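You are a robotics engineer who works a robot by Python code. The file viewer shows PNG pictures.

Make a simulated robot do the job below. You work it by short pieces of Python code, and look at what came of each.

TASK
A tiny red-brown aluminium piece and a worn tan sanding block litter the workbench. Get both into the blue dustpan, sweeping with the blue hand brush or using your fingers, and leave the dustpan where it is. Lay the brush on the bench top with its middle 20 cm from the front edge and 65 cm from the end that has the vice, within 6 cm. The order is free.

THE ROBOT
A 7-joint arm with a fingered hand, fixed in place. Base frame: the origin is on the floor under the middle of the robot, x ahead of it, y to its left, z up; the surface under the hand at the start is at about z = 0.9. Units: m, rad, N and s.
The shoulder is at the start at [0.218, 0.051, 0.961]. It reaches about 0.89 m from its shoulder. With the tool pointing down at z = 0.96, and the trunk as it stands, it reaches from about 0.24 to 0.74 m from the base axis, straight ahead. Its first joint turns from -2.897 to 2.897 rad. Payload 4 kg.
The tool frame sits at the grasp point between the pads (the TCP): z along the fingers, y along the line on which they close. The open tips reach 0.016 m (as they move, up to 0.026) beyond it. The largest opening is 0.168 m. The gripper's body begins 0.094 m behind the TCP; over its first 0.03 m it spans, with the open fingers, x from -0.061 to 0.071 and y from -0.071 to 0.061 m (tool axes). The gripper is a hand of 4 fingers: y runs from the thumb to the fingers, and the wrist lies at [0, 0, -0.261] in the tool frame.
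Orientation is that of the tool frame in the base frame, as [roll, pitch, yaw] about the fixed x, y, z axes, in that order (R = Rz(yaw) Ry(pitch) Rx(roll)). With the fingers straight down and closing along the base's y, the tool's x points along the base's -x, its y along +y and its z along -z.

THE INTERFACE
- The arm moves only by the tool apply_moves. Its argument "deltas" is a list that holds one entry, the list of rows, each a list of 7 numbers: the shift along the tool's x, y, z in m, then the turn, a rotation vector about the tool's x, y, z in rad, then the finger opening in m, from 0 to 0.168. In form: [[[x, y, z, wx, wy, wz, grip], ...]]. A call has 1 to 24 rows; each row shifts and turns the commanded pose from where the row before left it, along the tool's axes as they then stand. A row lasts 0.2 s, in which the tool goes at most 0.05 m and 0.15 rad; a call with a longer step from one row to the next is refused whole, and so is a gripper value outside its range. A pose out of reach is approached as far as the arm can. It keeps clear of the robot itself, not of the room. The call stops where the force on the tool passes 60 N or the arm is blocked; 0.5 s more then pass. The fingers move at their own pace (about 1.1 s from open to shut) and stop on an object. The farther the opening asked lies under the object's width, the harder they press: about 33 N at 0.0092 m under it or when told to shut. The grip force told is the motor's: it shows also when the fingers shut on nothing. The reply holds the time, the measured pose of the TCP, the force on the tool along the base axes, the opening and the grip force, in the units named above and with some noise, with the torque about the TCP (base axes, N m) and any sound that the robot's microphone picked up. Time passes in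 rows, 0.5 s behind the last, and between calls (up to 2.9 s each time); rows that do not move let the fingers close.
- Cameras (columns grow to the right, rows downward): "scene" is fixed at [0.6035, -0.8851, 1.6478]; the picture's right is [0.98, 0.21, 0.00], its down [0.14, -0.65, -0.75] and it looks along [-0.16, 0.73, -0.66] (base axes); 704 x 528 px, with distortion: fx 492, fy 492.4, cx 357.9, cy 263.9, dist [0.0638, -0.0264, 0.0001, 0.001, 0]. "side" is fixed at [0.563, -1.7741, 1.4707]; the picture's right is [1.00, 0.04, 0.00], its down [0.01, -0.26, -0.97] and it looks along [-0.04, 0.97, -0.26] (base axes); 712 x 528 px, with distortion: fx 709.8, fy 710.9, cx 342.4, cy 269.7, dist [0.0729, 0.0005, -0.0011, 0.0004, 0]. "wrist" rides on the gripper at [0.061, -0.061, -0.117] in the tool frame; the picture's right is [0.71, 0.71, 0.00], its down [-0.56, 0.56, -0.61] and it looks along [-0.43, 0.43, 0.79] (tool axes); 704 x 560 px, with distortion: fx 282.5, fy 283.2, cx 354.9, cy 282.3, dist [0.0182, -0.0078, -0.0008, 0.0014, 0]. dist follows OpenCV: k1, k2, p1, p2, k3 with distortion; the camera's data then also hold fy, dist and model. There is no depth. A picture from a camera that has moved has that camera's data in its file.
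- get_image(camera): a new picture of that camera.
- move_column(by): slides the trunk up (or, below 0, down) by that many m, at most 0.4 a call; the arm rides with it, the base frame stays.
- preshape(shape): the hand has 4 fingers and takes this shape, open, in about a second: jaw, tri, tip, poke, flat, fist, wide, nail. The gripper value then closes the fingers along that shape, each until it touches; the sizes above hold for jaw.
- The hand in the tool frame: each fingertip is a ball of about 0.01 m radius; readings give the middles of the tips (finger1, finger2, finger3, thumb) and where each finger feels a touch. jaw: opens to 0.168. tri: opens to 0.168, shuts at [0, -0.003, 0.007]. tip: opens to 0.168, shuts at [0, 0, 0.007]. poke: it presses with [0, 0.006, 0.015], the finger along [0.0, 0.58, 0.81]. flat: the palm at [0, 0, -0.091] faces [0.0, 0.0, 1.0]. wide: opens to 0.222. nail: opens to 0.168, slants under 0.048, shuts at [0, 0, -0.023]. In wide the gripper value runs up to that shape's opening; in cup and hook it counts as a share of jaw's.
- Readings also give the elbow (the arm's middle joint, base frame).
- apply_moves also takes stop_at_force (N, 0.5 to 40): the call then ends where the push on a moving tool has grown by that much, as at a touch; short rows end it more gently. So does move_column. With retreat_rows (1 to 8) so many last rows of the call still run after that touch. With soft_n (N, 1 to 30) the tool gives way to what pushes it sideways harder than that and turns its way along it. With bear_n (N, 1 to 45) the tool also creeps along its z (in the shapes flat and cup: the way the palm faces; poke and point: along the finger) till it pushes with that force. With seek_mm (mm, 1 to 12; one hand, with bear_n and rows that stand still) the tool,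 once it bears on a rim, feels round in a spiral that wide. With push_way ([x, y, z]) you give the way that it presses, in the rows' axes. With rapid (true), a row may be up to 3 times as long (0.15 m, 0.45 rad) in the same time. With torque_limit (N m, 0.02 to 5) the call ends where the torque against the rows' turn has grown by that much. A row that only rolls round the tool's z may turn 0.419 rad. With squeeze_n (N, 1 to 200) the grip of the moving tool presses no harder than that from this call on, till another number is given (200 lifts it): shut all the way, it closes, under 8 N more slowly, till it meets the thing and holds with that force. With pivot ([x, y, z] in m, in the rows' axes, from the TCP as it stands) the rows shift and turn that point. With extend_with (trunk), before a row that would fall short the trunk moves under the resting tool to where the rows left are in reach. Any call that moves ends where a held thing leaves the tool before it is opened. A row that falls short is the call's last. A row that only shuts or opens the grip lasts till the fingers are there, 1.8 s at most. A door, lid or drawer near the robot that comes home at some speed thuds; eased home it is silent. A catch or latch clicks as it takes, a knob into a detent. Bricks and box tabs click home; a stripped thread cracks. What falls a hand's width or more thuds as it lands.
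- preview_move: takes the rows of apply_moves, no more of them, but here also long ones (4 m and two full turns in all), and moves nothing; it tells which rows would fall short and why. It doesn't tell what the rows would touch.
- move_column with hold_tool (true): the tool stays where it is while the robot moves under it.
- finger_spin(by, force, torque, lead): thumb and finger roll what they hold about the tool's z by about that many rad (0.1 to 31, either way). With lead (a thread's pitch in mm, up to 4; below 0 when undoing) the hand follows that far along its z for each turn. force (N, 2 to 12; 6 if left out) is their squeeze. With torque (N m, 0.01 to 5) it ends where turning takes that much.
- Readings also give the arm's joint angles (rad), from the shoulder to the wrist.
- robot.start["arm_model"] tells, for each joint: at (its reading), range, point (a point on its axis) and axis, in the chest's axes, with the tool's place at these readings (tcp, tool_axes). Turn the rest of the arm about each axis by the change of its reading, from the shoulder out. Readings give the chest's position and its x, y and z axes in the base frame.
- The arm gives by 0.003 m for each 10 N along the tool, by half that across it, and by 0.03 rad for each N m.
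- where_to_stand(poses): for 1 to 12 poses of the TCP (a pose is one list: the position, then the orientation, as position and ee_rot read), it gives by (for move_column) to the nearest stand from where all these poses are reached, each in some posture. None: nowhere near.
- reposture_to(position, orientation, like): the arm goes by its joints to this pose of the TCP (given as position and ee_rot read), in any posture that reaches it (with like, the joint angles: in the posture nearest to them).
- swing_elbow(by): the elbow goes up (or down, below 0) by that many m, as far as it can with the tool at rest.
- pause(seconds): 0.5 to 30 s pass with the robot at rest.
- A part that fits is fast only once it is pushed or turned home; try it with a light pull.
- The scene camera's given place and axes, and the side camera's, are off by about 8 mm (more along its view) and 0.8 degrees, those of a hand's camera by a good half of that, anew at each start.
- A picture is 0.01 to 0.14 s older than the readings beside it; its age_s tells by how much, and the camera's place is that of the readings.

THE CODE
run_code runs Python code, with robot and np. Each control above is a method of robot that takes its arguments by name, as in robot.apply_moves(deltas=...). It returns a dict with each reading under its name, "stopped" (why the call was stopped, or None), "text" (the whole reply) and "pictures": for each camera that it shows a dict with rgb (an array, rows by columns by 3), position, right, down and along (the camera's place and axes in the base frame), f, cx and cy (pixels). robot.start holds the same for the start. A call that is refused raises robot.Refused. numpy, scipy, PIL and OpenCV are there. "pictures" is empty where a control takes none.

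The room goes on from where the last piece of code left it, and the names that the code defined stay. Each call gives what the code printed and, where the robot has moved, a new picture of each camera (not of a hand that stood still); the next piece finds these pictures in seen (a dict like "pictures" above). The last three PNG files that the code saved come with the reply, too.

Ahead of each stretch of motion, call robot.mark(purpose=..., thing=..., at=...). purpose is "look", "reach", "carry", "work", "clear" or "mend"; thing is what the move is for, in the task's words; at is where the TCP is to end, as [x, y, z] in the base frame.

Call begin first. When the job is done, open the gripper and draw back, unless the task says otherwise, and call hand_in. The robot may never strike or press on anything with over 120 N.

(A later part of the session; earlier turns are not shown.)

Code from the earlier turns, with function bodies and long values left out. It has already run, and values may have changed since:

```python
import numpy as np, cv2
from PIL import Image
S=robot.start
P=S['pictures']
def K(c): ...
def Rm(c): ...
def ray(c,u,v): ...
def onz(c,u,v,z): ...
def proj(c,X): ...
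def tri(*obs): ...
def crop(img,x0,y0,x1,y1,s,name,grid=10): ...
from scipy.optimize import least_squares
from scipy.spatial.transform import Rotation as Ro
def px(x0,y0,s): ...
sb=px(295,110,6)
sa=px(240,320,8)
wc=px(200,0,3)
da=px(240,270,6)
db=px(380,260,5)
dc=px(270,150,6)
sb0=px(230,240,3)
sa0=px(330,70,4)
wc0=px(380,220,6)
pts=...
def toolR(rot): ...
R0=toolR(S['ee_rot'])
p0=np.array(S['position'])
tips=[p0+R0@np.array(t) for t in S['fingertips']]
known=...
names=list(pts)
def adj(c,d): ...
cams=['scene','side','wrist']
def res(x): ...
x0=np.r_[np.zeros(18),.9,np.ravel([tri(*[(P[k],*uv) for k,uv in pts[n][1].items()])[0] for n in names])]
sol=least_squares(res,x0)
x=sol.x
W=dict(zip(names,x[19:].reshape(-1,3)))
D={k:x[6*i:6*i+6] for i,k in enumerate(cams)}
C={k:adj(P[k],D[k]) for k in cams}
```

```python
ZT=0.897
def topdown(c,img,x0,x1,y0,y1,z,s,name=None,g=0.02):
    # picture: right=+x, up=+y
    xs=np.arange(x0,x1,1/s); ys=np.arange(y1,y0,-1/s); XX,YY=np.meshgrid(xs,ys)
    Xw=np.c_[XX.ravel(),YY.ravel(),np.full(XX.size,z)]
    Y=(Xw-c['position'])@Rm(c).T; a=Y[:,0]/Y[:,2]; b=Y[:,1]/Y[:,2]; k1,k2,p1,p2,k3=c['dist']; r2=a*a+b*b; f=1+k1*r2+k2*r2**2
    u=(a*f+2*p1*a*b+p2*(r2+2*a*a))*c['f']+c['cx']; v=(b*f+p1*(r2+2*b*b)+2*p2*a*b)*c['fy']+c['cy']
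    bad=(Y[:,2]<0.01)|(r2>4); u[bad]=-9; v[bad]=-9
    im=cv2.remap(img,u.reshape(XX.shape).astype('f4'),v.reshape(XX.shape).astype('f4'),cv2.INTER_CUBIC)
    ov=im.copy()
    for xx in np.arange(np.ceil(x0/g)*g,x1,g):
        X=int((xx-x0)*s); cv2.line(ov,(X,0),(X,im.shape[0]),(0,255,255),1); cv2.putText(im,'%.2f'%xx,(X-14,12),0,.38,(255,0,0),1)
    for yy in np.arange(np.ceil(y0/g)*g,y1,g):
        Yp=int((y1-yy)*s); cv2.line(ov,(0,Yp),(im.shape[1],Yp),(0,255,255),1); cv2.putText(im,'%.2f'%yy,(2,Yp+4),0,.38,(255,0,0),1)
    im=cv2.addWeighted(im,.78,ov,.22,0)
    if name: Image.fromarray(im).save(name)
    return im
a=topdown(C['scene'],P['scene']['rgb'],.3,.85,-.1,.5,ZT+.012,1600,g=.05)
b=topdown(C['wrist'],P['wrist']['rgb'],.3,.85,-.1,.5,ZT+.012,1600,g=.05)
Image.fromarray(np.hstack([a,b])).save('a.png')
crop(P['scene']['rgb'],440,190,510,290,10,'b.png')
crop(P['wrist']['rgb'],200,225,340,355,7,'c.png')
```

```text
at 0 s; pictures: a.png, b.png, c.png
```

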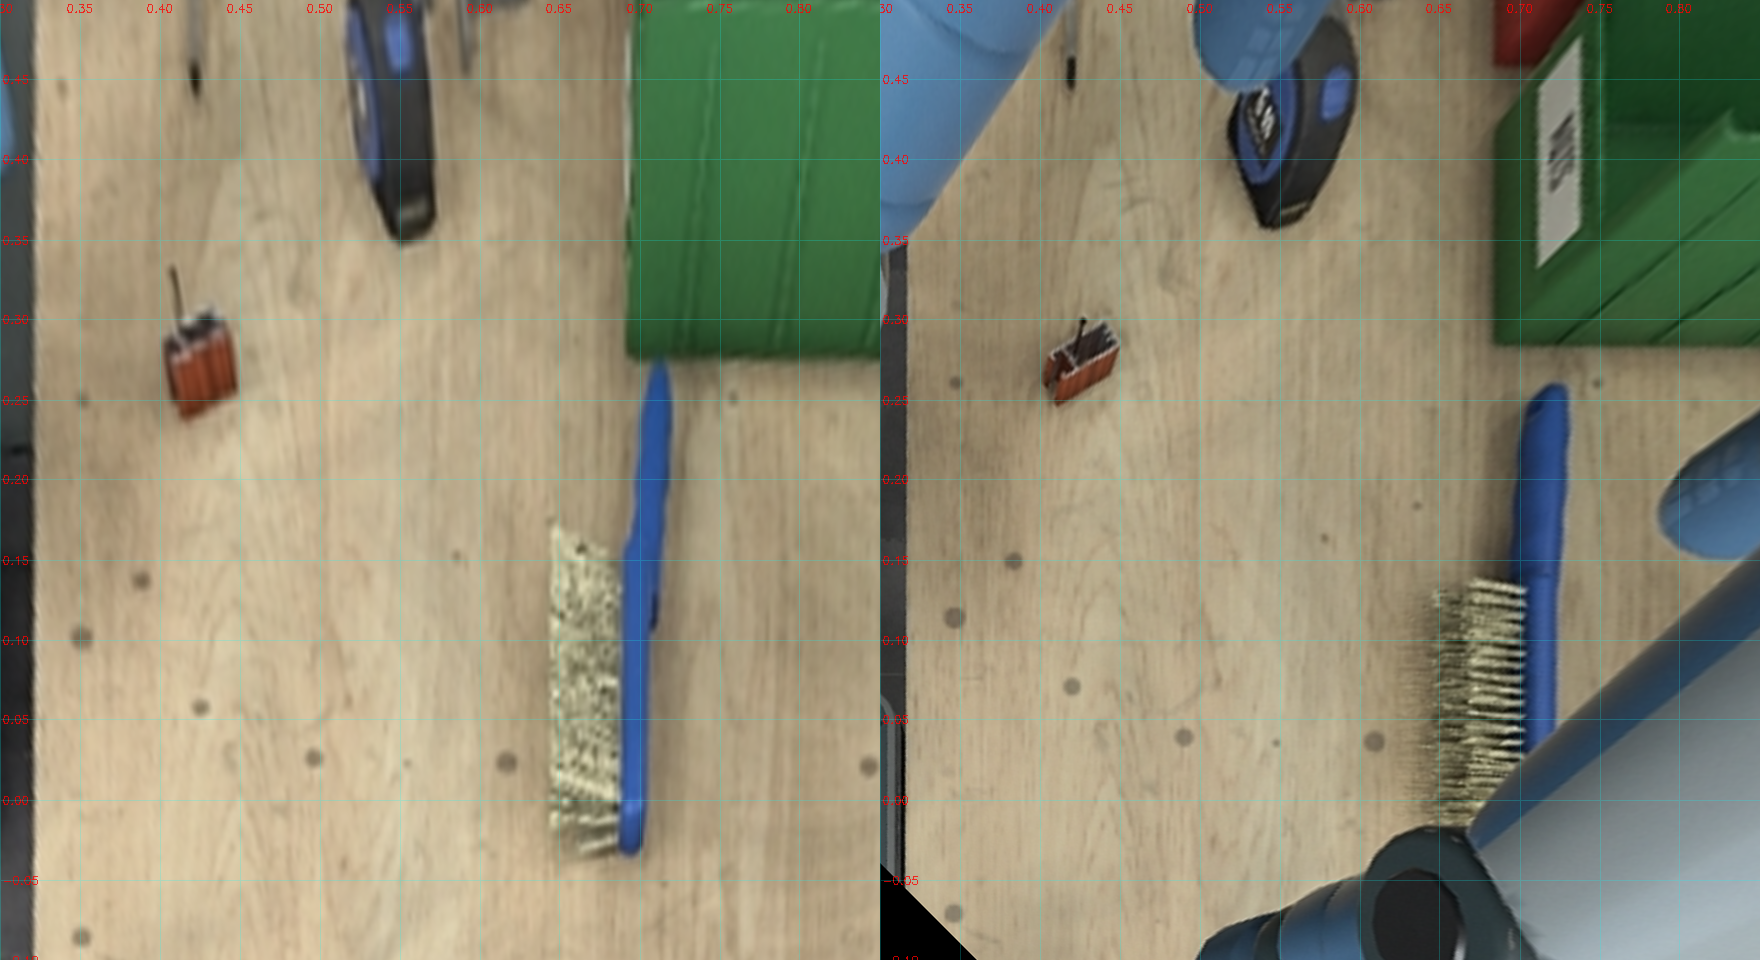

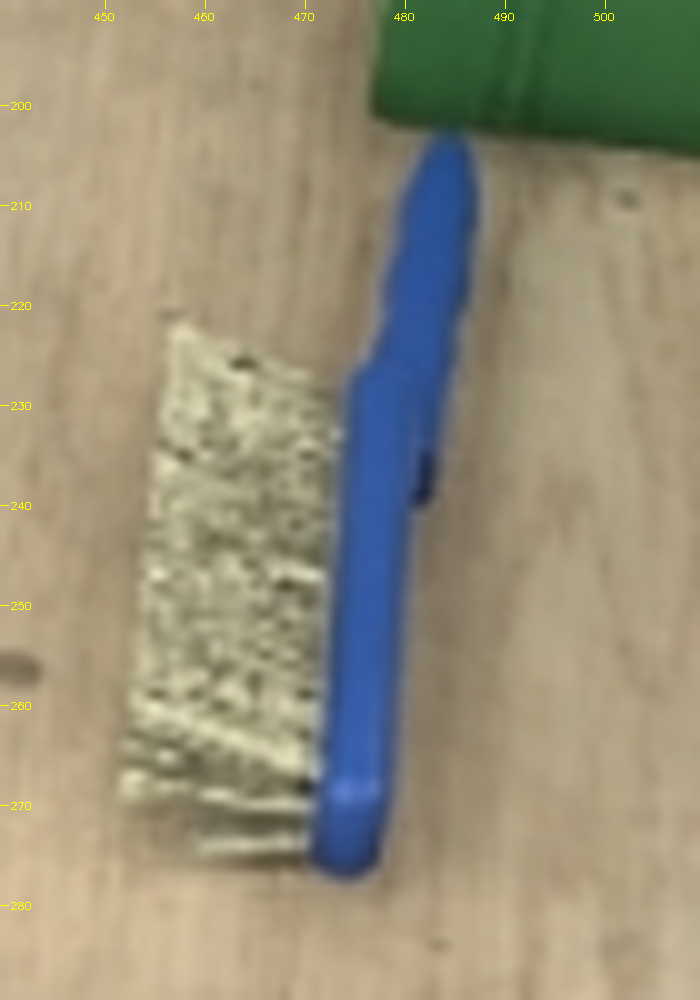

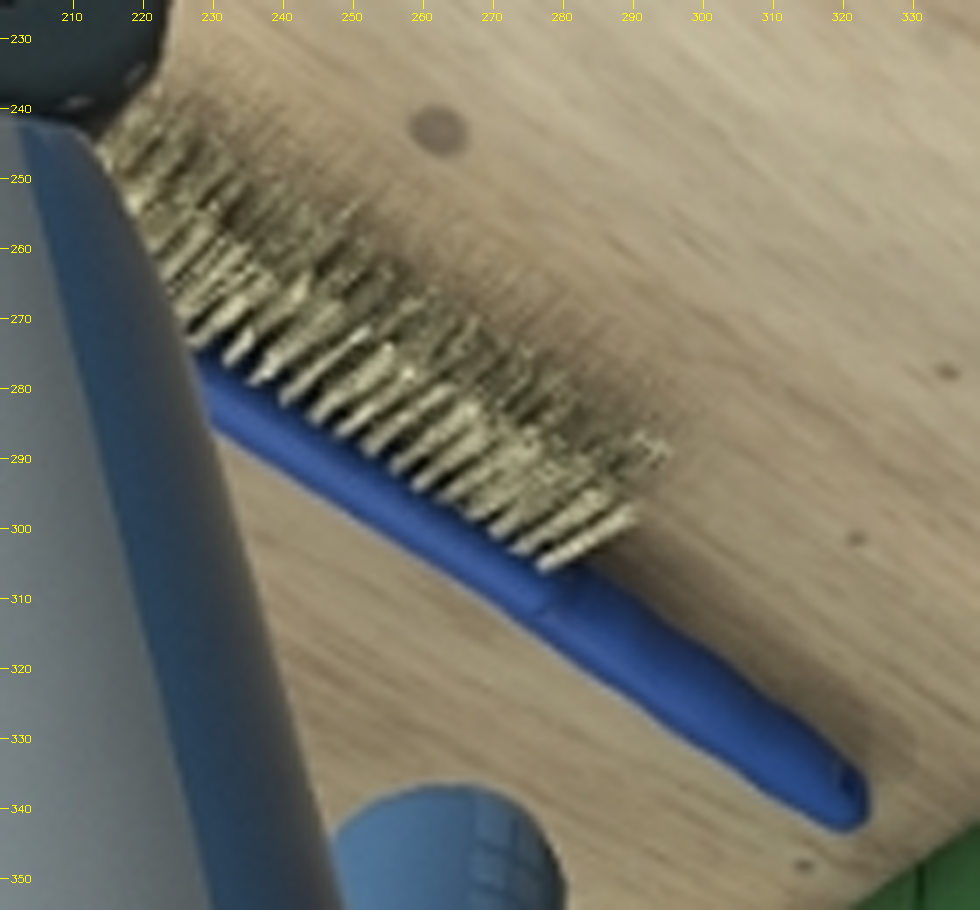

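```python
s2=px(440,190,10); w2=px(200,225,7)
print('handle tip',tri((C['scene'],*s2(450,148)),(C['wrist'],*w2(848,812)),(C['side'],*db(236,76))))
print('head top end near handle',tri((C['scene'],*s2(378,368)),(C['wrist'],*w2(543,600))))
print('head far top',tri((C['scene'],*s2(353,790)),(C['side'],*db(241,203))))
print('head far bottom',onz(C['scene'],*s2(345,878),ZT+.002),onz(C['side'],*db(241,250),ZT+.002))
print('bristle top corner',tri((C['scene'],*s2(178,325)),(C['wrist'],*w2(632,515)),(C['side'],*db(135,97))))
for z in (.912,.917,.922):
  print(z,'handle',[onz(C['scene'],*s2(*q),z) for q in[(385,290),(470,290),(402,210),(480,210)]],[onz(C['wrist'],*w2(*q),z) for q in [(650,650),(745,725)]])
# piece
print('piece bottom', onz(C['wrist'],*wc0(388,170),ZT),onz(C['wrist'],*wc0(329,288),ZT),onz(C['wrist'],*wc0(440,180),ZT), onz(C['scene'],*sb(472,528),ZT),onz(C['scene'],*sb(552,516),ZT))
print('piece top',tri((C['wrist'],*wc0(415,218)),(C['scene'],*sb(472,484))),tri((C['wrist'],*wc0(349,338)),(C['scene'],*sb(554,473))))
for q in [(415,218),(349,338),(408,346),(468,232)]: print(onz(C['wrist'],*wc0(*q),ZT+.026))
# vice
print('vice jaw near top', tri((C['scene'],*sb0(130,210)),(C['side'],*da(182,170))))
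print('vice jaw far top', tri((C['scene'],*sb0(197,60)),(C['side'],*da(236,64))))
print('vice body near rear top', tri((C['scene'],*sb0(292,258)),(C['side'],*da(440,292))))
print('vice body near bottom', tri((C['scene'],*sa(290,135)),(C['side'],*da(160,422))),tri((C['scene'],*sa(690,195)),(C['side'],*da(440,426))))
print('bolt',tri((C['scene'],*sa(573,266)),(C['side'],*da(371,452))))
print('plate',[onz(C['scene'],*sa(*q),ZT) for q in [(250,322),(620,382),(695,335)]],[onz(C['scene'],*sa(*q),ZT+.014) for q in [(250,290),(600,350),(690,290)]])
print('pan handle',tri((C['scene'],*sb0(888,222)),(C['side'],*db(473,246))))
print('pan floor back',tri((C['scene'],*sb0(643,342)),(C['side'],*db(166,412))),tri((C['scene'],*sb0(1032,486)),(C['side'],*db(702,468))))
print('pan lip back',tri((C['scene'],*sb0(546,552)),(C['side'],*db(80,549))),tri((C['scene'],*sb0(990,748)),(C['side'],*db(682,621))))
topdown(C['scene'],P['scene']['rgb'],.25,1.0,-.58,-.08,ZT,1600,'a.png',g=.05)
crop(P['wrist']['rgb'],425,240,470,285,20,'c.png',5)
```

```text
handle tip (array([0.7095, 0.2466, 0.9204]), [0.0016, 0.0009, 0.0007])
head top end near handle (array([0.6929, 0.1302, 0.9307]), [0.001, 0.001])
head far top (array([ 0.6932, -0.0248,  0.9269]), [0.0002, 0.0002])
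head far bottom [ 0.6954 -0.0226  0.899 ] [ 0.6947 -0.0167  0.899 ]
bristle top corner (array([0.6445, 0.1244, 0.9408]), [0.0006, 0.0004, 0.0005])
0.912 handle [array([0.6965, 0.1928, 0.912 ]), array([0.7177, 0.1972, 0.912 ]), array([0.6999, 0.2303, 0.912 ]), array([0.7197, 0.2344, 0.912 ])] [array([0.7042, 0.169 , 0.912 ]), array([0.7091, 0.2063, 0.912 ])]
0.917 handle [array([0.6959, 0.1854, 0.917 ]), array([0.717 , 0.1898, 0.917 ]), array([0.6992, 0.2227, 0.917 ]), array([0.719 , 0.2268, 0.917 ])] [array([0.6996, 0.1665, 0.917 ]), array([0.7044, 0.2034, 0.917 ])]
0.922 handle [array([0.6953, 0.1781, 0.922 ]), array([0.7162, 0.1825, 0.922 ]), array([0.6986, 0.2151, 0.922 ]), array([0.7182, 0.2192, 0.922 ])] [array([0.6949, 0.1641, 0.922 ]), array([0.6997, 0.2005, 0.922 ])]
piece bottom [0.4124 0.2551 0.897 ] [0.4467 0.2764 0.897 ] [0.4041 0.2679 0.897 ] [0.4112 0.2567 0.897 ] [0.4458 0.2745 0.897 ]
piece top (array([0.4112, 0.2551, 0.922 ]), [0.0003, 0.0003]) (array([0.4462, 0.2769, 0.9195]), [0.0009, 0.0009])
[0.4113 0.2546 0.923 ]
[0.4461 0.275  0.923 ]
[0.4362 0.2888 0.923 ]
[0.4039 0.2681 0.923 ]
vice jaw near top (array([ 0.3346, -0.3224,  1.0201]), [0.0011, 0.0011])
vice jaw far top (array([ 0.3339, -0.184 ,  1.0209]), [0.0004, 0.0004])
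vice body near rear top (array([ 0.4234, -0.2916,  0.9652]), [0.0008, 0.0008])
vice body near bottom (array([ 0.3193, -0.2954,  0.9144]), [0.0009, 0.0009]) (array([ 0.4214, -0.2939,  0.9143]), [0.0008, 0.0008])
bolt (array([ 0.399 , -0.3198,  0.9135]), [0.0002, 0.0002])
plate [array([ 0.3234, -0.3391,  0.897 ]), array([ 0.4145, -0.338 ,  0.897 ]), array([ 0.4283, -0.321 ,  0.897 ])] [array([ 0.3255, -0.3403,  0.911 ]), array([ 0.4111, -0.3403,  0.911 ]), array([ 0.4271, -0.319 ,  0.911 ])]
pan handle (array([ 0.79  , -0.169 ,  0.9522]), [0.0008, 0.0008])
pan floor back (array([ 0.645 , -0.2583,  0.9009]), [0.0003, 0.0003]) (array([ 0.8717, -0.3168,  0.9019]), [0.0009, 0.0009])
pan lip back (array([ 0.6025, -0.4208,  0.9026]), [0.0005, 0.0005]) (array([ 0.8322, -0.4808,  0.9032]), [0.0005, 0.0005])
at 0 s; pictures: a.png, c.png
```

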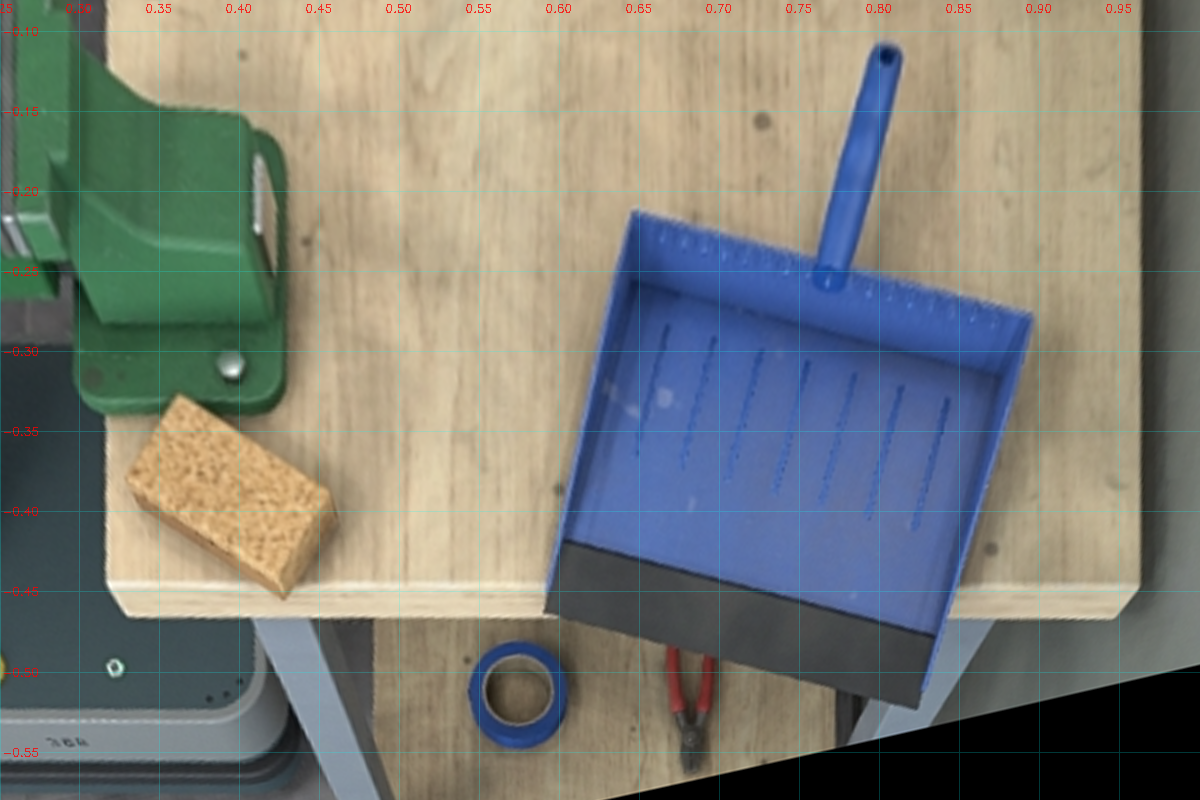

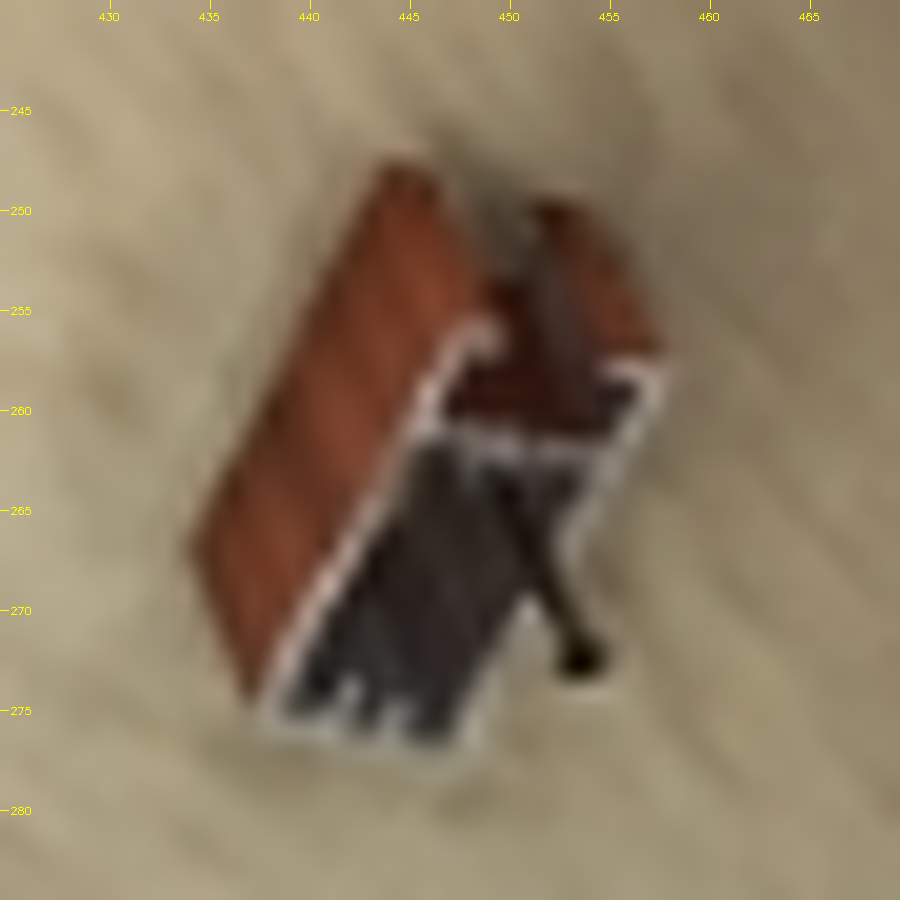

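```python
from scipy.spatial.transform import Slerp
from scipy.interpolate import PchipInterpolator
RD=np.array([[-1,0,0],[0,1,0],[0,0,-1.]])
def Rh(psi,tilt=0,az=0):
    # heading psi (deg); fingers lean by tilt (deg) toward the base direction az (deg)
    a=np.radians(az); ax=np.array([np.sin(a),-np.cos(a),0])
    return Ro.from_rotvec(ax*np.radians(tilt)).as_matrix()@Ro.from_euler('z',psi,degrees=True).as_matrix()@RD
def pose(p,R): return list(map(float,p))+list(map(float,Ro.from_matrix(R).as_euler('xyz')))
print(Rh(0,10,0)[:,2])
pu=np.array([.969,-.245]); pv=np.array([-.245,-.969]); pc=np.array([.645,-.258])
def pan(a,b): return pc+a*pu+b*pv
tests={'brush':pose([.705,.182,.93],Rh(42)),'brush hover':pose([.705,.182,.99],Rh(42)),
'brush goal':pose([.53,.27,.93],Rh(50)),'piece':pose([.4245,.2716,.925],Rh(30)),
'block':pose([.4,-.4,.925],Rh(13)),'block2':pose([.4,-.4,1.06],Rh(13))}
for t in (0,4,7,10):
    tests['pan blk %d'%t]=pose([*pan(.072,.072),.93],Rh(30,t,-28)); tests['pan blk hi %d'%t]=pose([*pan(.072,.072),.99],Rh(30,t,-28))
for t in (10,15,20,25): tests['pan piece %d'%t]=pose([*pan(.165,.055),.93],Rh(-14,t,-28))
for k,v in tests.items():
    try: print(k,robot.where_to_stand(poses=[v]))
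    except Exception as e: print(k,e)
print('tape',onz(C['scene'],*sb(790,436),ZT),onz(C['scene'],*sb(843,432),ZT),onz(C['wrist'],*wc0(250,617),ZT),onz(C['side'],*dc(610,726),ZT))
print('bin top',tri((C['scene'],*sa0(606,362)),(C['side'],*dc(903,527))),tri((C['scene'],*sa0(622,267)),(C['side'],*dc(890,470))))
crop(P['side']['rgb'],100,210,340,380,4,'a.png',20)
crop(P['scene']['rgb'],130,150,370,380,4,'b.png',20)
```

```text
[ 0.1736  0.     -0.9848]
brush {'stopped': None, 'text': 'by: 0.0', 'by': 0.0, 'pictures': {}}
brush hover {'stopped': None, 'text': 'by: 0.0', 'by': 0.0, 'pictures': {}}
brush goal {'stopped': None, 'text': 'by: 0.0', 'by': 0.0, 'pictures': {}}
piece {'stopped': None, 'text': 'by: 0.0', 'by': 0.0, 'pictures': {}}
block {'stopped': None, 'text': 'by: 0.0', 'by': 0.0, 'pictures': {}}
block2 {'stopped': None, 'text': 'by: None', 'by': None, 'pictures': {}}
pan blk 0 {'stopped': None, 'text': 'by: None', 'by': None, 'pictures': {}}
pan blk hi 0 {'stopped': None, 'text': 'by: None', 'by': None, 'pictures': {}}
pan blk 4 {'stopped': None, 'text': 'by: None', 'by': None, 'pictures': {}}
pan blk hi 4 {'stopped': None, 'text': 'by: None', 'by': None, 'pictures': {}}
pan blk 7 {'stopped': None, 'text': 'by: None', 'by': None, 'pictures': {}}
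pan blk hi 7 {'stopped': None, 'text': 'by: None', 'by': None, 'pictures': {}}
pan blk 10 {'stopped': None, 'text': 'by: None', 'by': None, 'pictures': {}}
pan blk hi 10 {'stopped': None, 'text': 'by: None', 'by': None, 'pictures': {}}
pan piece 10 {'stopped': None, 'text': 'by: None', 'by': None, 'pictures': {}}
pan piece 15 {'stopped': None, 'text': 'by: None', 'by': None, 'pictures': {}}
pan piece 20 {'stopped': None, 'text': 'by: None', 'by': None, 'pictures': {}}
pan piece 25 {'stopped': None, 'text': 'by: None', 'by': None, 'pictures': {}}
tape [0.5468 0.368  0.897 ] [0.5715 0.3769 0.897 ] [0.5446 0.3697 0.897 ] [0.5458 0.3726 0.897 ]
bin top (array([0.6869, 0.3005, 1.0196]), [0.0032, 0.0032]) (array([0.6911, 0.4379, 1.0201]), [0.0, 0.0])
at 0 s; pictures: scene, wrist, side, a.png, b.png
```

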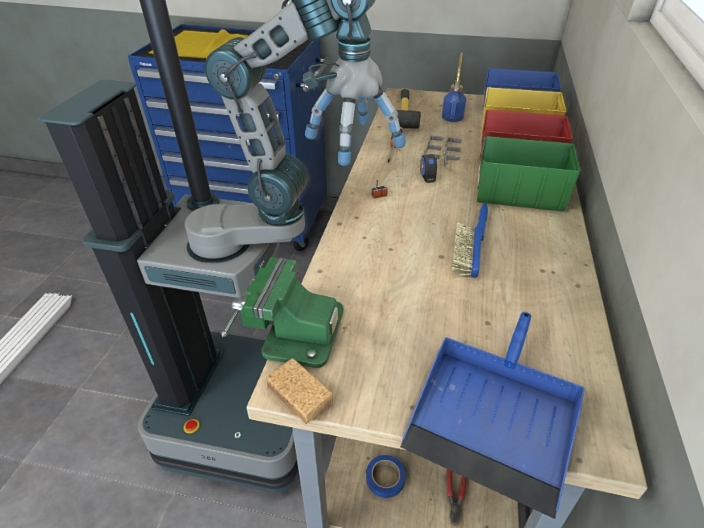

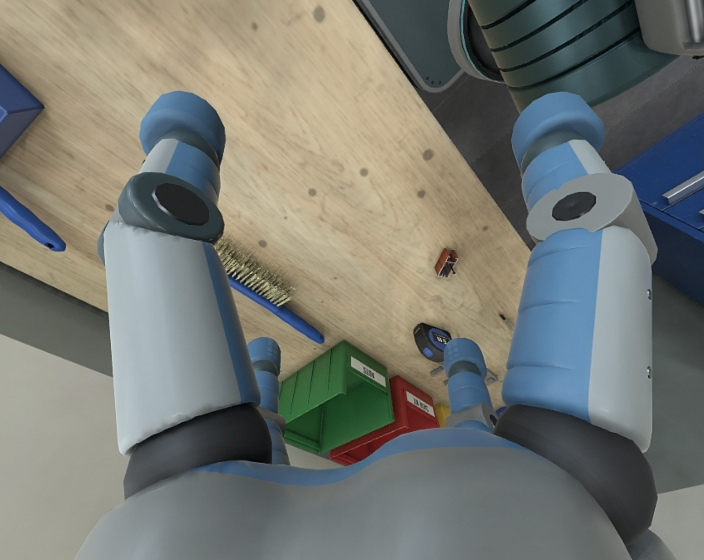

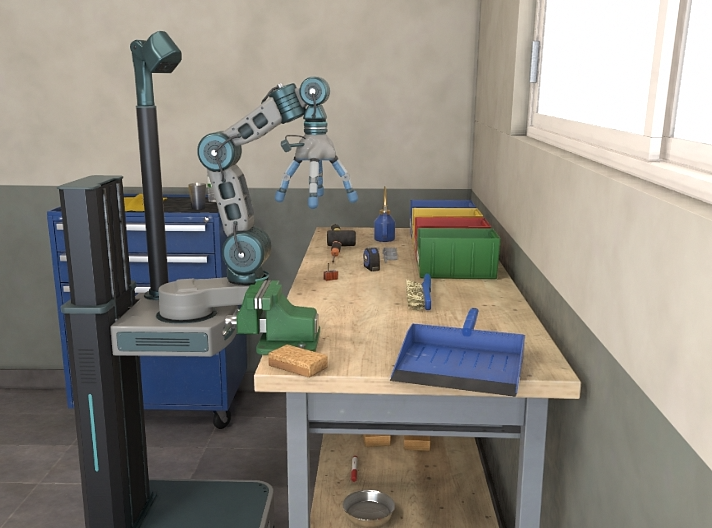

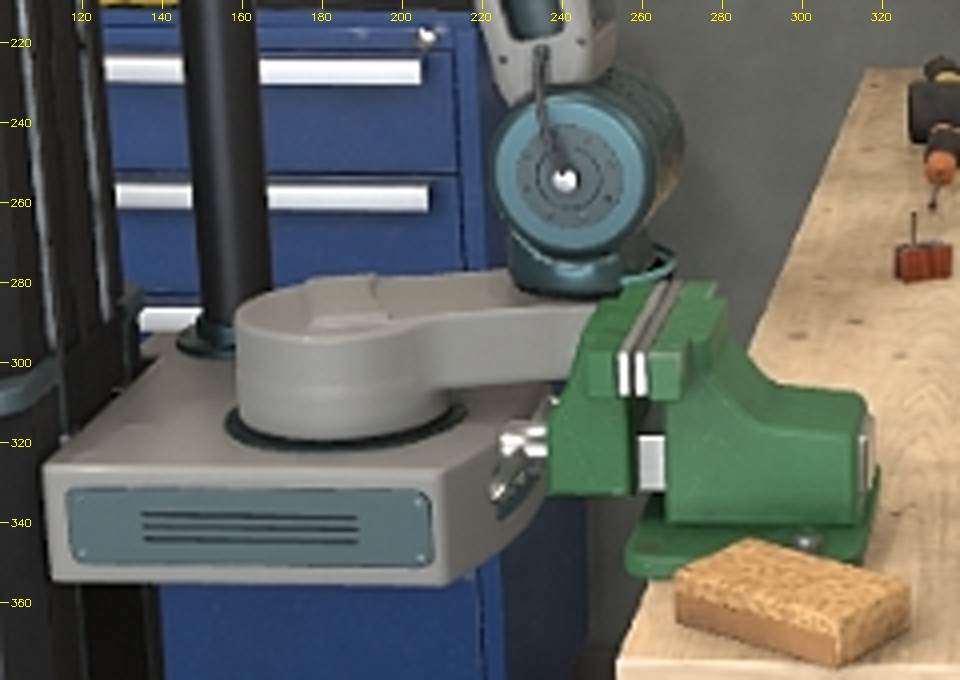

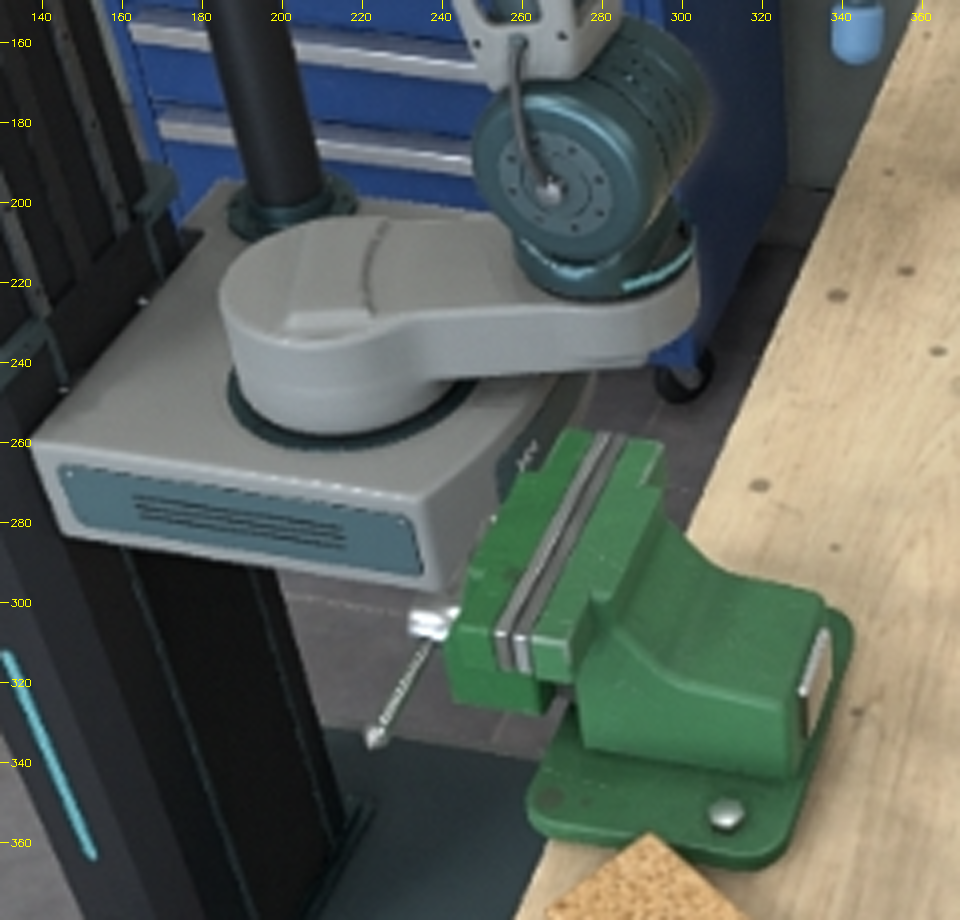

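```python
AM=S['arm_model']; q0=np.array(AM['at']); QR=np.array(AM['range'])
def fk(q,chest=np.array([0,0,1.0411]),allp=False):
    R=np.eye(3); t=np.zeros(3); ps=[]
    for i in range(7):
        a=np.array(AM['axis'][i]); p=np.array(AM['point'][i]); ps.append(R@p+t+chest)
        Q=Ro.from_rotvec(a*(q[i]-q0[i])).as_matrix()
        t=R@(p-Q@p)+t; R=R@Q
    pos=R@np.array(AM['tcp'])+t+chest; Rt=R@np.array(AM['tool_axes']).T
    return (pos,Rt,ps) if allp else (pos,Rt)
def ik(p,R,qi,cz=1.0411):
    def f(q):
        a,b=fk(q,np.array([0,0,cz])); return np.r_[a-p,.3*Ro.from_matrix(b@R.T).as_rotvec(),1e-3*(q-qi)]
    s=least_squares(f,np.clip(qi,QR[:,0]+.01,QR[:,1]-.01),bounds=(QR[:,0],QR[:,1])); return s.x,np.linalg.norm(s.fun[:6])
for k,v in tests.items():
    print(k,[ik(np.array(v[:3]),toolR(v[3:]),q0,cz) for cz in (1.0411,1.101)])
def row(p0,R0,p1,R1,g): return list(map(float,np.r_[R0.T@(np.array(p1)-p0),Ro.from_matrix(R0.T@R1).as_rotvec(),g]))
for k in ('block2','pan blk 7','pan blk 10','pan piece 20'):
    v=tests[k]; print(k,robot.where_to_stand(poses=[v])['text']); print(robot.preview_move(deltas=[[row(p0,R0,v[:3],toolR(v[3:]),.1)]])['text'])
```

```text
brush [(array([-0.3463,  0.0944,  0.8191,  0.8878,  0.0009,  1.4347, -2.0528]), np.float64(1.7910498687595866e-05)), (array([-0.3601,  0.1128,  0.8561,  1.0313,  0.0005,  1.2542, -2.057 ]), np.float64(1.0575027552630856e-05))]
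brush hover [(array([-0.3156,  0.054 ,  0.8722,  0.584 , -0.0014,  1.6854, -2.0407]), np.float64(4.3608014304512585e-05)), (array([-0.3464,  0.0946,  0.8191,  0.8874,  0.0009,  1.4351, -2.0528]), np.float64(1.7936507815784343e-05))]
brush goal [(array([-0.5811,  0.0857,  0.2659,  1.7616,  0.0004,  1.1142, -1.9484]), np.float64(5.499595619939758e-06)), (array([-0.5853,  0.0918,  0.3595,  1.8551,  0.0003,  0.927 , -1.9502]), np.float64(6.893889080328146e-06))]
piece [(array([-0.7444,  0.1632, -0.0342,  2.154 ,  0.0003,  1.0219, -1.5134]), np.float64(7.376573862663825e-06)), (array([-0.7515,  0.1743,  0.0901,  2.2496,  0.0002,  0.802 , -1.5174]), np.float64(9.286851243654392e-06))]
block [(array([ 0.4412,  0.6062,  0.2841,  1.7545,  0.0003,  1.103 , -2.8453]), np.float64(7.951162778248568e-06)), (array([ 0.4054,  0.6546,  0.3911,  1.8269,  0.0002,  0.9235, -2.8578]), np.float64(8.723777188347456e-06))]
block2 [(array([ 0.4993,  0.5302,  0.201 ,  1.3911, -0.0167,  1.5494, -2.8104]), np.float64(0.0001360319303106122)), (array([ 0.4836,  0.5481,  0.2062,  1.5922,  0.0003,  1.3431, -2.8297]), np.float64(1.181962502726256e-05))]
pan blk 0 [(array([ 0.4966,  0.0003,  1.1677,  0.2623, -0.0008,  1.6704, -2.5904]), np.float64(0.01912525040738177)), (array([ 0.4963,  0.0009,  1.2727,  0.2632, -0.0017,  1.585 , -2.5897]), np.float64(0.009474423830641773))]
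pan blk hi 0 [(array([ 0.4967,  0.0001,  1.0649,  0.2619, -0.0004,  1.7434, -2.5907]), np.float64(0.033488374605672916)), (array([ 0.4966,  0.0003,  1.1675,  0.2622, -0.0008,  1.6706, -2.5904]), np.float64(0.01914532197396109))]
pan blk 4 [(array([ 0.4965,  0.0001,  1.1626,  0.2645,  0.0028,  1.6326, -2.5937]), np.float64(0.005554974375108305)), (array([ 0.4018,  0.1267,  1.1357,  0.5211, -0.0173,  1.4148, -2.6057]), np.float64(5.6381072246644906e-05))]
pan blk hi 4 [(array([ 0.4969, -0.0003,  1.0595,  0.2622,  0.0018,  1.707 , -2.5927]), np.float64(0.02006019126501152)), (array([ 0.4965,  0.0001,  1.1625,  0.2645,  0.0028,  1.6327, -2.5937]), np.float64(0.005575266002265451))]
pan blk 7 [(array([ 0.3744,  0.1713,  1.0293,  0.5156, -0.0715,  1.4743, -2.5685]), np.float64(5.1932525038767776e-05)), (array([ 0.3295,  0.2234,  1.0169,  0.7466, -0.0248,  1.256 , -2.6232]), np.float64(2.300590497228277e-05))]
pan blk hi 7 [(array([ 0.4972, -0.001 ,  1.0556,  0.2631,  0.0047,  1.6793, -2.5951]), np.float64(0.009938765647164572)), (array([ 0.3743,  0.1715,  1.0296,  0.5147, -0.0721,  1.4749, -2.568 ]), np.float64(5.198775307896462e-05))]
pan blk 10 [(array([ 0.3131,  0.2503,  0.9074,  0.7449, -0.0507,  1.3148, -2.6076]), np.float64(2.2534304205382945e-05)), (array([ 0.2822,  0.2882,  0.9373,  0.8991, -0.0329,  1.1309, -2.6338]), np.float64(1.3776858846425725e-05))]
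pan blk hi 10 [(array([ 0.495 ,  0.    ,  1.0085,  0.3471,  0.0191,  1.611 , -2.6084]), np.float64(0.0001837582804477648)), (array([ 0.313 ,  0.2505,  0.9075,  0.7444, -0.0508,  1.3152, -2.6075]), np.float64(2.2553661051501562e-05))]
pan piece 10 [(array([ 0.4436,  0.0023,  1.1953,  0.2624,  0.0201,  1.4032, -1.7933]), np.float64(0.04862035145978894)), (array([ 0.4443,  0.0001,  1.2949,  0.2623,  0.0225,  1.3225, -1.7939]), np.float64(0.0401120544486176))]
pan piece 15 [(array([ 0.4396,  0.0034,  1.1962,  0.2636,  0.0373,  1.3513, -1.808 ]), np.float64(0.031514777324096285)), (array([ 0.4413,  0.0003,  1.2979,  0.2631,  0.0354,  1.2688, -1.8041]), np.float64(0.023081909786673977))]
pan piece 20 [(array([ 0.435 ,  0.0042,  1.1979,  0.2655,  0.0554,  1.2976, -1.8225]), np.float64(0.014462924709771735)), (array([ 0.4374,  0.0014,  1.3013,  0.2656,  0.0475,  1.2123, -1.8129]), np.float64(0.006151215236800692))]
pan piece 25 [(array([ 0.3508,  0.1159,  1.1025,  0.4579,  0.0229,  1.1446, -1.8161]), np.float64(6.812230995345564e-05)), (array([ 0.2744,  0.2193,  1.1054,  0.6604, -0.0032,  0.9393, -1.8171]), np.float64(2.471447857159992e-05))]
block2 by: None
every row is in reach
fingertips at the last pose, as now bent (base frame): [[0.31, -0.421, 1.053], [0.38, -0.31, 1.053], [0.491, -0.379, 1.053], [0.422, -0.491, 1.053]]
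pan blk 7 by: None
every row is in reach
fingertips at the last pose, as now bent (base frame): [[0.618, -0.393, 0.917], [0.653, -0.266, 0.914], [0.779, -0.299, 0.929], [0.745, -0.426, 0.933]]
pan blk 10 by: None
every row is in reach
fingertips at the last pose, as now bent (base frame): [[0.619, -0.393, 0.915], [0.654, -0.266, 0.91], [0.779, -0.299, 0.932], [0.744, -0.426, 0.937]]
pan piece 20 by: None
would fall short: row 1 (row 1: the arm can't take that pose from this posture; short by 0.033 m and 0.017 rad; no clear posture reaches the last pose from here; it does with the tool turned by [0.122, -0.209, 0.07] rad about the base axes; with extend_with the robot looks for a place from which the rows are in reach)
fingertips at the last pose, as now bent (base frame): [[0.709, -0.333, 0.893], [0.818, -0.263, 0.916], [0.88, -0.373, 0.955], [0.771, -0.443, 0.931]]
at 0 s; pictures: scene, wrist, side
```

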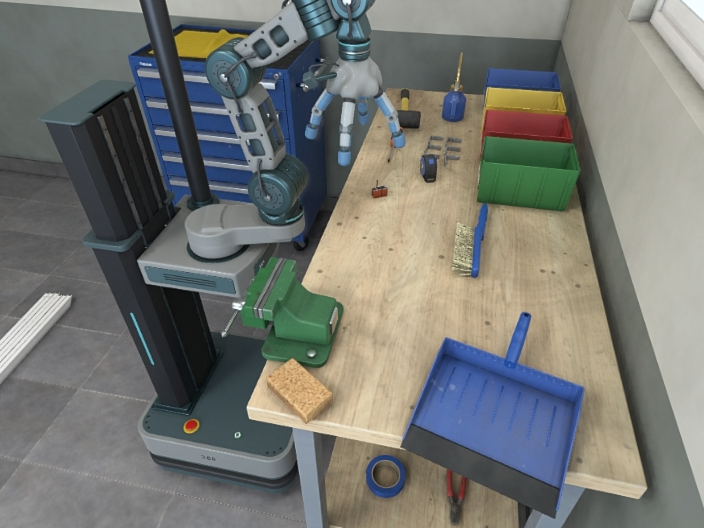

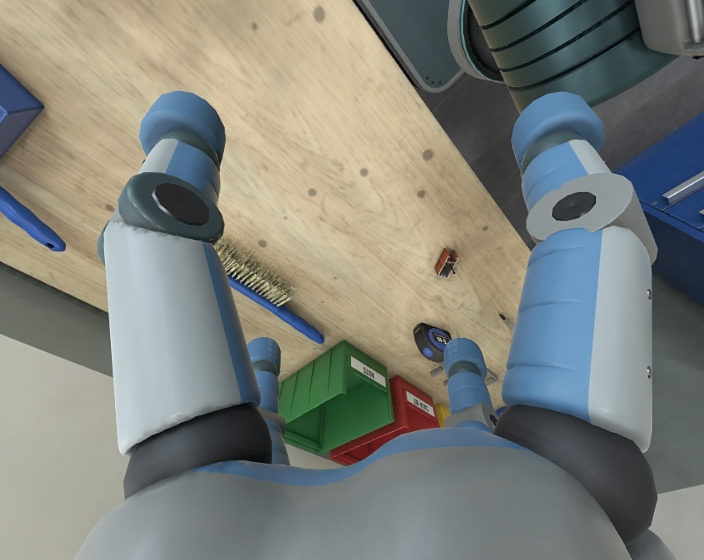

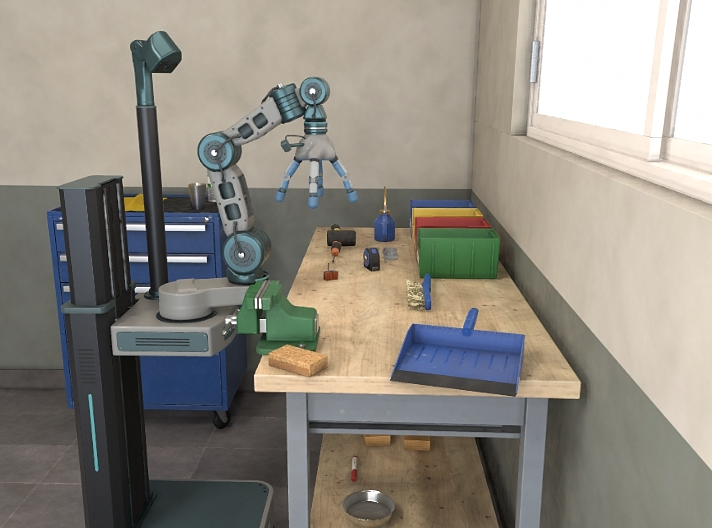

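```python
last=S
def cur(r=None):
    r=r or last; return np.array(r['position'],float),toolR(r['ee_rot'])
def plan(wps,start=None,v=0.04,w=0.11,nmin=3,g0=None,ease=True):
    """wps: [(pos,R,grip)], a smooth path from the present pose; returns rows"""
    p,R=start or cur(); g=last['width'] if g0 is None else g0
    Ps=np.array([p]+[np.array(a[0],float) for a in wps]); Rs=Ro.from_matrix(np.array([R]+[a[1] for a in wps])); G=np.array([g]+[a[2] for a in wps])
    rv=(Rs*Rs[0].inv()).as_rotvec()
    L=np.maximum(np.maximum(np.linalg.norm(np.diff(Ps,axis=0),axis=1)/v,np.linalg.norm(np.diff(rv,axis=0),axis=1)/w),1e-3)
    s=np.r_[0,np.cumsum(L)]; f=PchipInterpolator(s,np.c_[Ps,rv,G])
    ss=np.linspace(0,s[-1],600); Y=f(ss)
    d=np.maximum(np.linalg.norm(np.diff(Y[:,:3],axis=0),axis=1)/v,np.linalg.norm(np.diff(Y[:,3:6],axis=0),axis=1)/w)+1e-9; cs=np.r_[0,np.cumsum(d)]
    n=max(nmin,int(np.ceil(cs[-1]+(2 if ease else 0))))
    sp=np.array([min(1,(i+1)/3,(n-i)/3) if ease else 1 for i in range(n)]); t=np.cumsum(sp)/sp.sum()*cs[-1]
    Y=f(np.interp(t,cs,ss)); rows=[]; pts_=[]
    for y in Y:
        R1=(Ro.from_rotvec(y[3:6])*Rs[0]).as_matrix(); rows.append(row(p,R,y[:3],R1,float(np.clip(y[6],0,.168)))); p,R=y[:3],R1; pts_.append(p)
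    plan.pts=np.array(pts_); plan.end=(p,R)
    return rows
def show(r):
    global last; last=r; print(r['text']); p,R=cur(r)
    print('tips base',np.array([p+R@np.array(t) for t in r['fingertips']]))
def go(rows,**k):
    r=robot.apply_moves(deltas=[rows],**k); show(r); return r
robot.mark(purpose='reach',thing='blue hand brush',at=[0.7055,0.182,0.93])
show(robot.move_column(by=0.06,hold_tool=True))
rows=plan([([.62,.15,1.07],Rh(32),.10),([.7045,.182,.99],Rh(41.5),.072)])
print(len(rows),plan.pts)
pv_=robot.preview_move(deltas=[rows])['text']; print(pv_)
if pv_.startswith('every'): go(rows)
```

```text
time_s: 1.5
position: [0.4044, 0.0414, 1.1852]
ee_rot: [-3.141, -0.001, 3.141]
contact_force: [0.6, -0.3, 0.4]
ft_torque: [0.03, 0.03, 0.0]
width: 0.1679
finger_force: 0.1
shape: jaw
fingertips: [[0.0933, 0.0002, 0.0075], [0.0005, 0.0932, 0.0074], [-0.0934, 0.0004, 0.0072], [-0.0003, -0.0936, 0.007]]
joint angles: [-0.325, 0.389, -0.461, 1.817, 0.0, 1.785, -1.635]
elbow: [0.1327, 0.0582, 1.351]
trunk travel left (down, up): [-0.585, 0.005]
chest position: [-0.0004, 0.0011, 1.0995]
chest axes: [[1.0, 0.0, -0.0001], [0.0, 1.0, -0.0001], [0.0001, 0.0001, 1.0]]
tips base [[ 0.3111  0.0417  1.1778]
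 [ 0.4039  0.1346  1.1777]
 [ 0.4978  0.0417  1.1779]
 [ 0.4046 -0.0522  1.1783]]
12 [[0.4153 0.0476 1.1817]
 [0.4369 0.0597 1.174 ]
 [0.469  0.0772 1.1605]
 [0.5007 0.0939 1.1451]
 [0.5319 0.1096 1.1279]
 [0.5627 0.1245 1.1091]
 [0.5931 0.1383 1.089 ]
 [0.6231 0.1513 1.0678]
 [0.6517 0.1629 1.044 ]
 [0.6786 0.173  1.0177]
 [0.696  0.1791 0.9994]
 [0.7045 0.182  0.99  ]]
every row is in reach
fingertips at the last pose, as now bent (base frame): [[0.635, 0.12, 0.984], [0.643, 0.251, 0.984], [0.774, 0.243, 0.984], [0.766, 0.112, 0.984]]
time_s: 4.4
position: [0.7048, 0.1818, 0.9893]
ee_rot: [3.141, -0.003, -2.421]
contact_force: [0.4, -0.6, -0.4]
ft_torque: [0.02, -0.04, 0.0]
width: 0.0695
finger_force: 0.0
shape: jaw
fingertips: [[0.0433, 0.0005, 0.006], [0.0001, 0.0431, 0.0059], [-0.0428, 0.0, 0.0066], [0.0, -0.0434, 0.005]]
joint angles: [-0.3, 0.033, 0.813, 0.888, 0.009, 1.442, -2.035]
elbow: [0.4261, 0.1076, 1.2523]
joints allow a turn about the tool's z of: [5.76, -1.745]
trunk travel left (down, up): [-0.585, 0.005]
chest position: [-0.0006, 0.001, 1.0995]
chest axes: [[1.0, 0.0, 0.0001], [0.0, 1.0, 0.0], [-0.0001, 0.0, 1.0]]
tips base [[0.6719 0.1536 0.9834]
 [0.6763 0.2141 0.9834]
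 [0.7369 0.21   0.9826]
 [0.7334 0.1492 0.9843]]
at 4 s; pictures: scene, wrist, side
```

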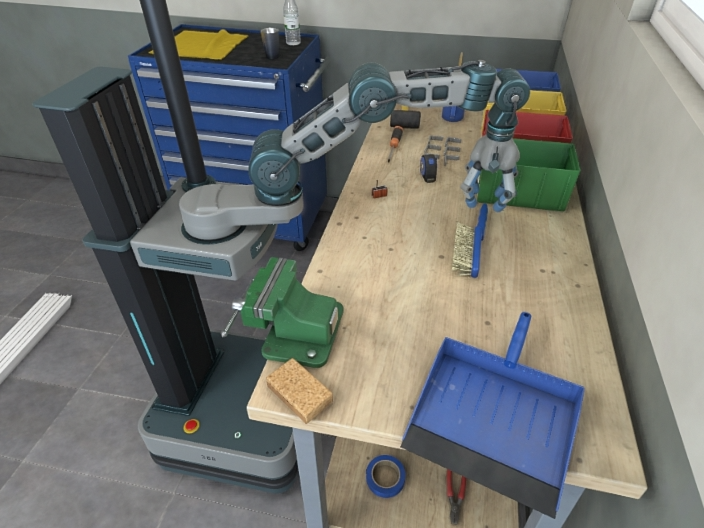

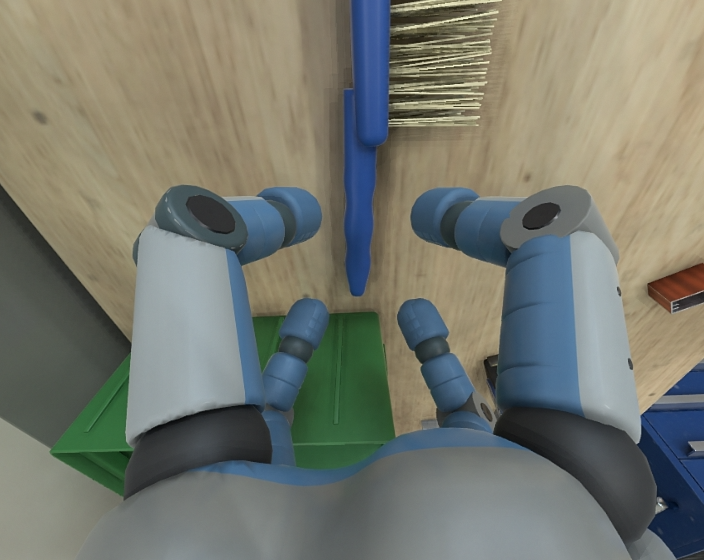

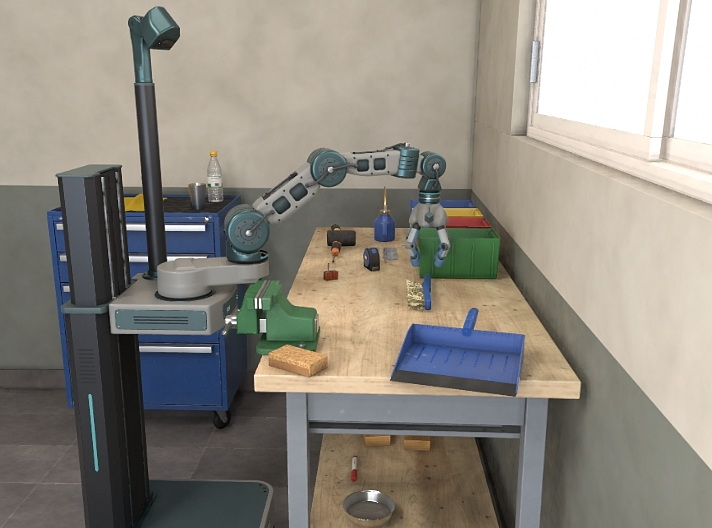

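```python
dW=np.r_[Rm(P['wrist'])@D['wrist'][:3],Rm(P['wrist'])@D['wrist'][3:]]
def cam(k,src=None):
    c=(src or seen)[k]
    if k=='wrist': return adj(c,np.r_[Rm(c).T@dW[:3],Rm(c).T@dW[3:]])
    return adj(c,D[k])
cw=cam('wrist'); H1=cw
print('tip',tri((cw,357,292),(C['scene'],*s2(450,148)),(C['wrist'],*w2(848,812))))
print('bin corner',onz(cw,377,313,ZT),'knot I',onz(cw,527.5,177,ZT))
a=topdown(cw,seen['wrist']['rgb'],.62,.80,.06,.32,.917,3600,g=.02)
b=topdown(C['wrist'],P['wrist']['rgb'],.62,.80,.06,.32,.917,3600,g=.02)
Image.fromarray(np.hstack([a,b])).save('a.png')
```

```text
tip (array([0.7072, 0.2451, 0.9231]), [0.0028, 0.0028, 0.0012])
bin corner [0.6869 0.2976 0.897 ] knot I [0.5777 0.1691 0.897 ]
at 4 s; pictures: a.png
```

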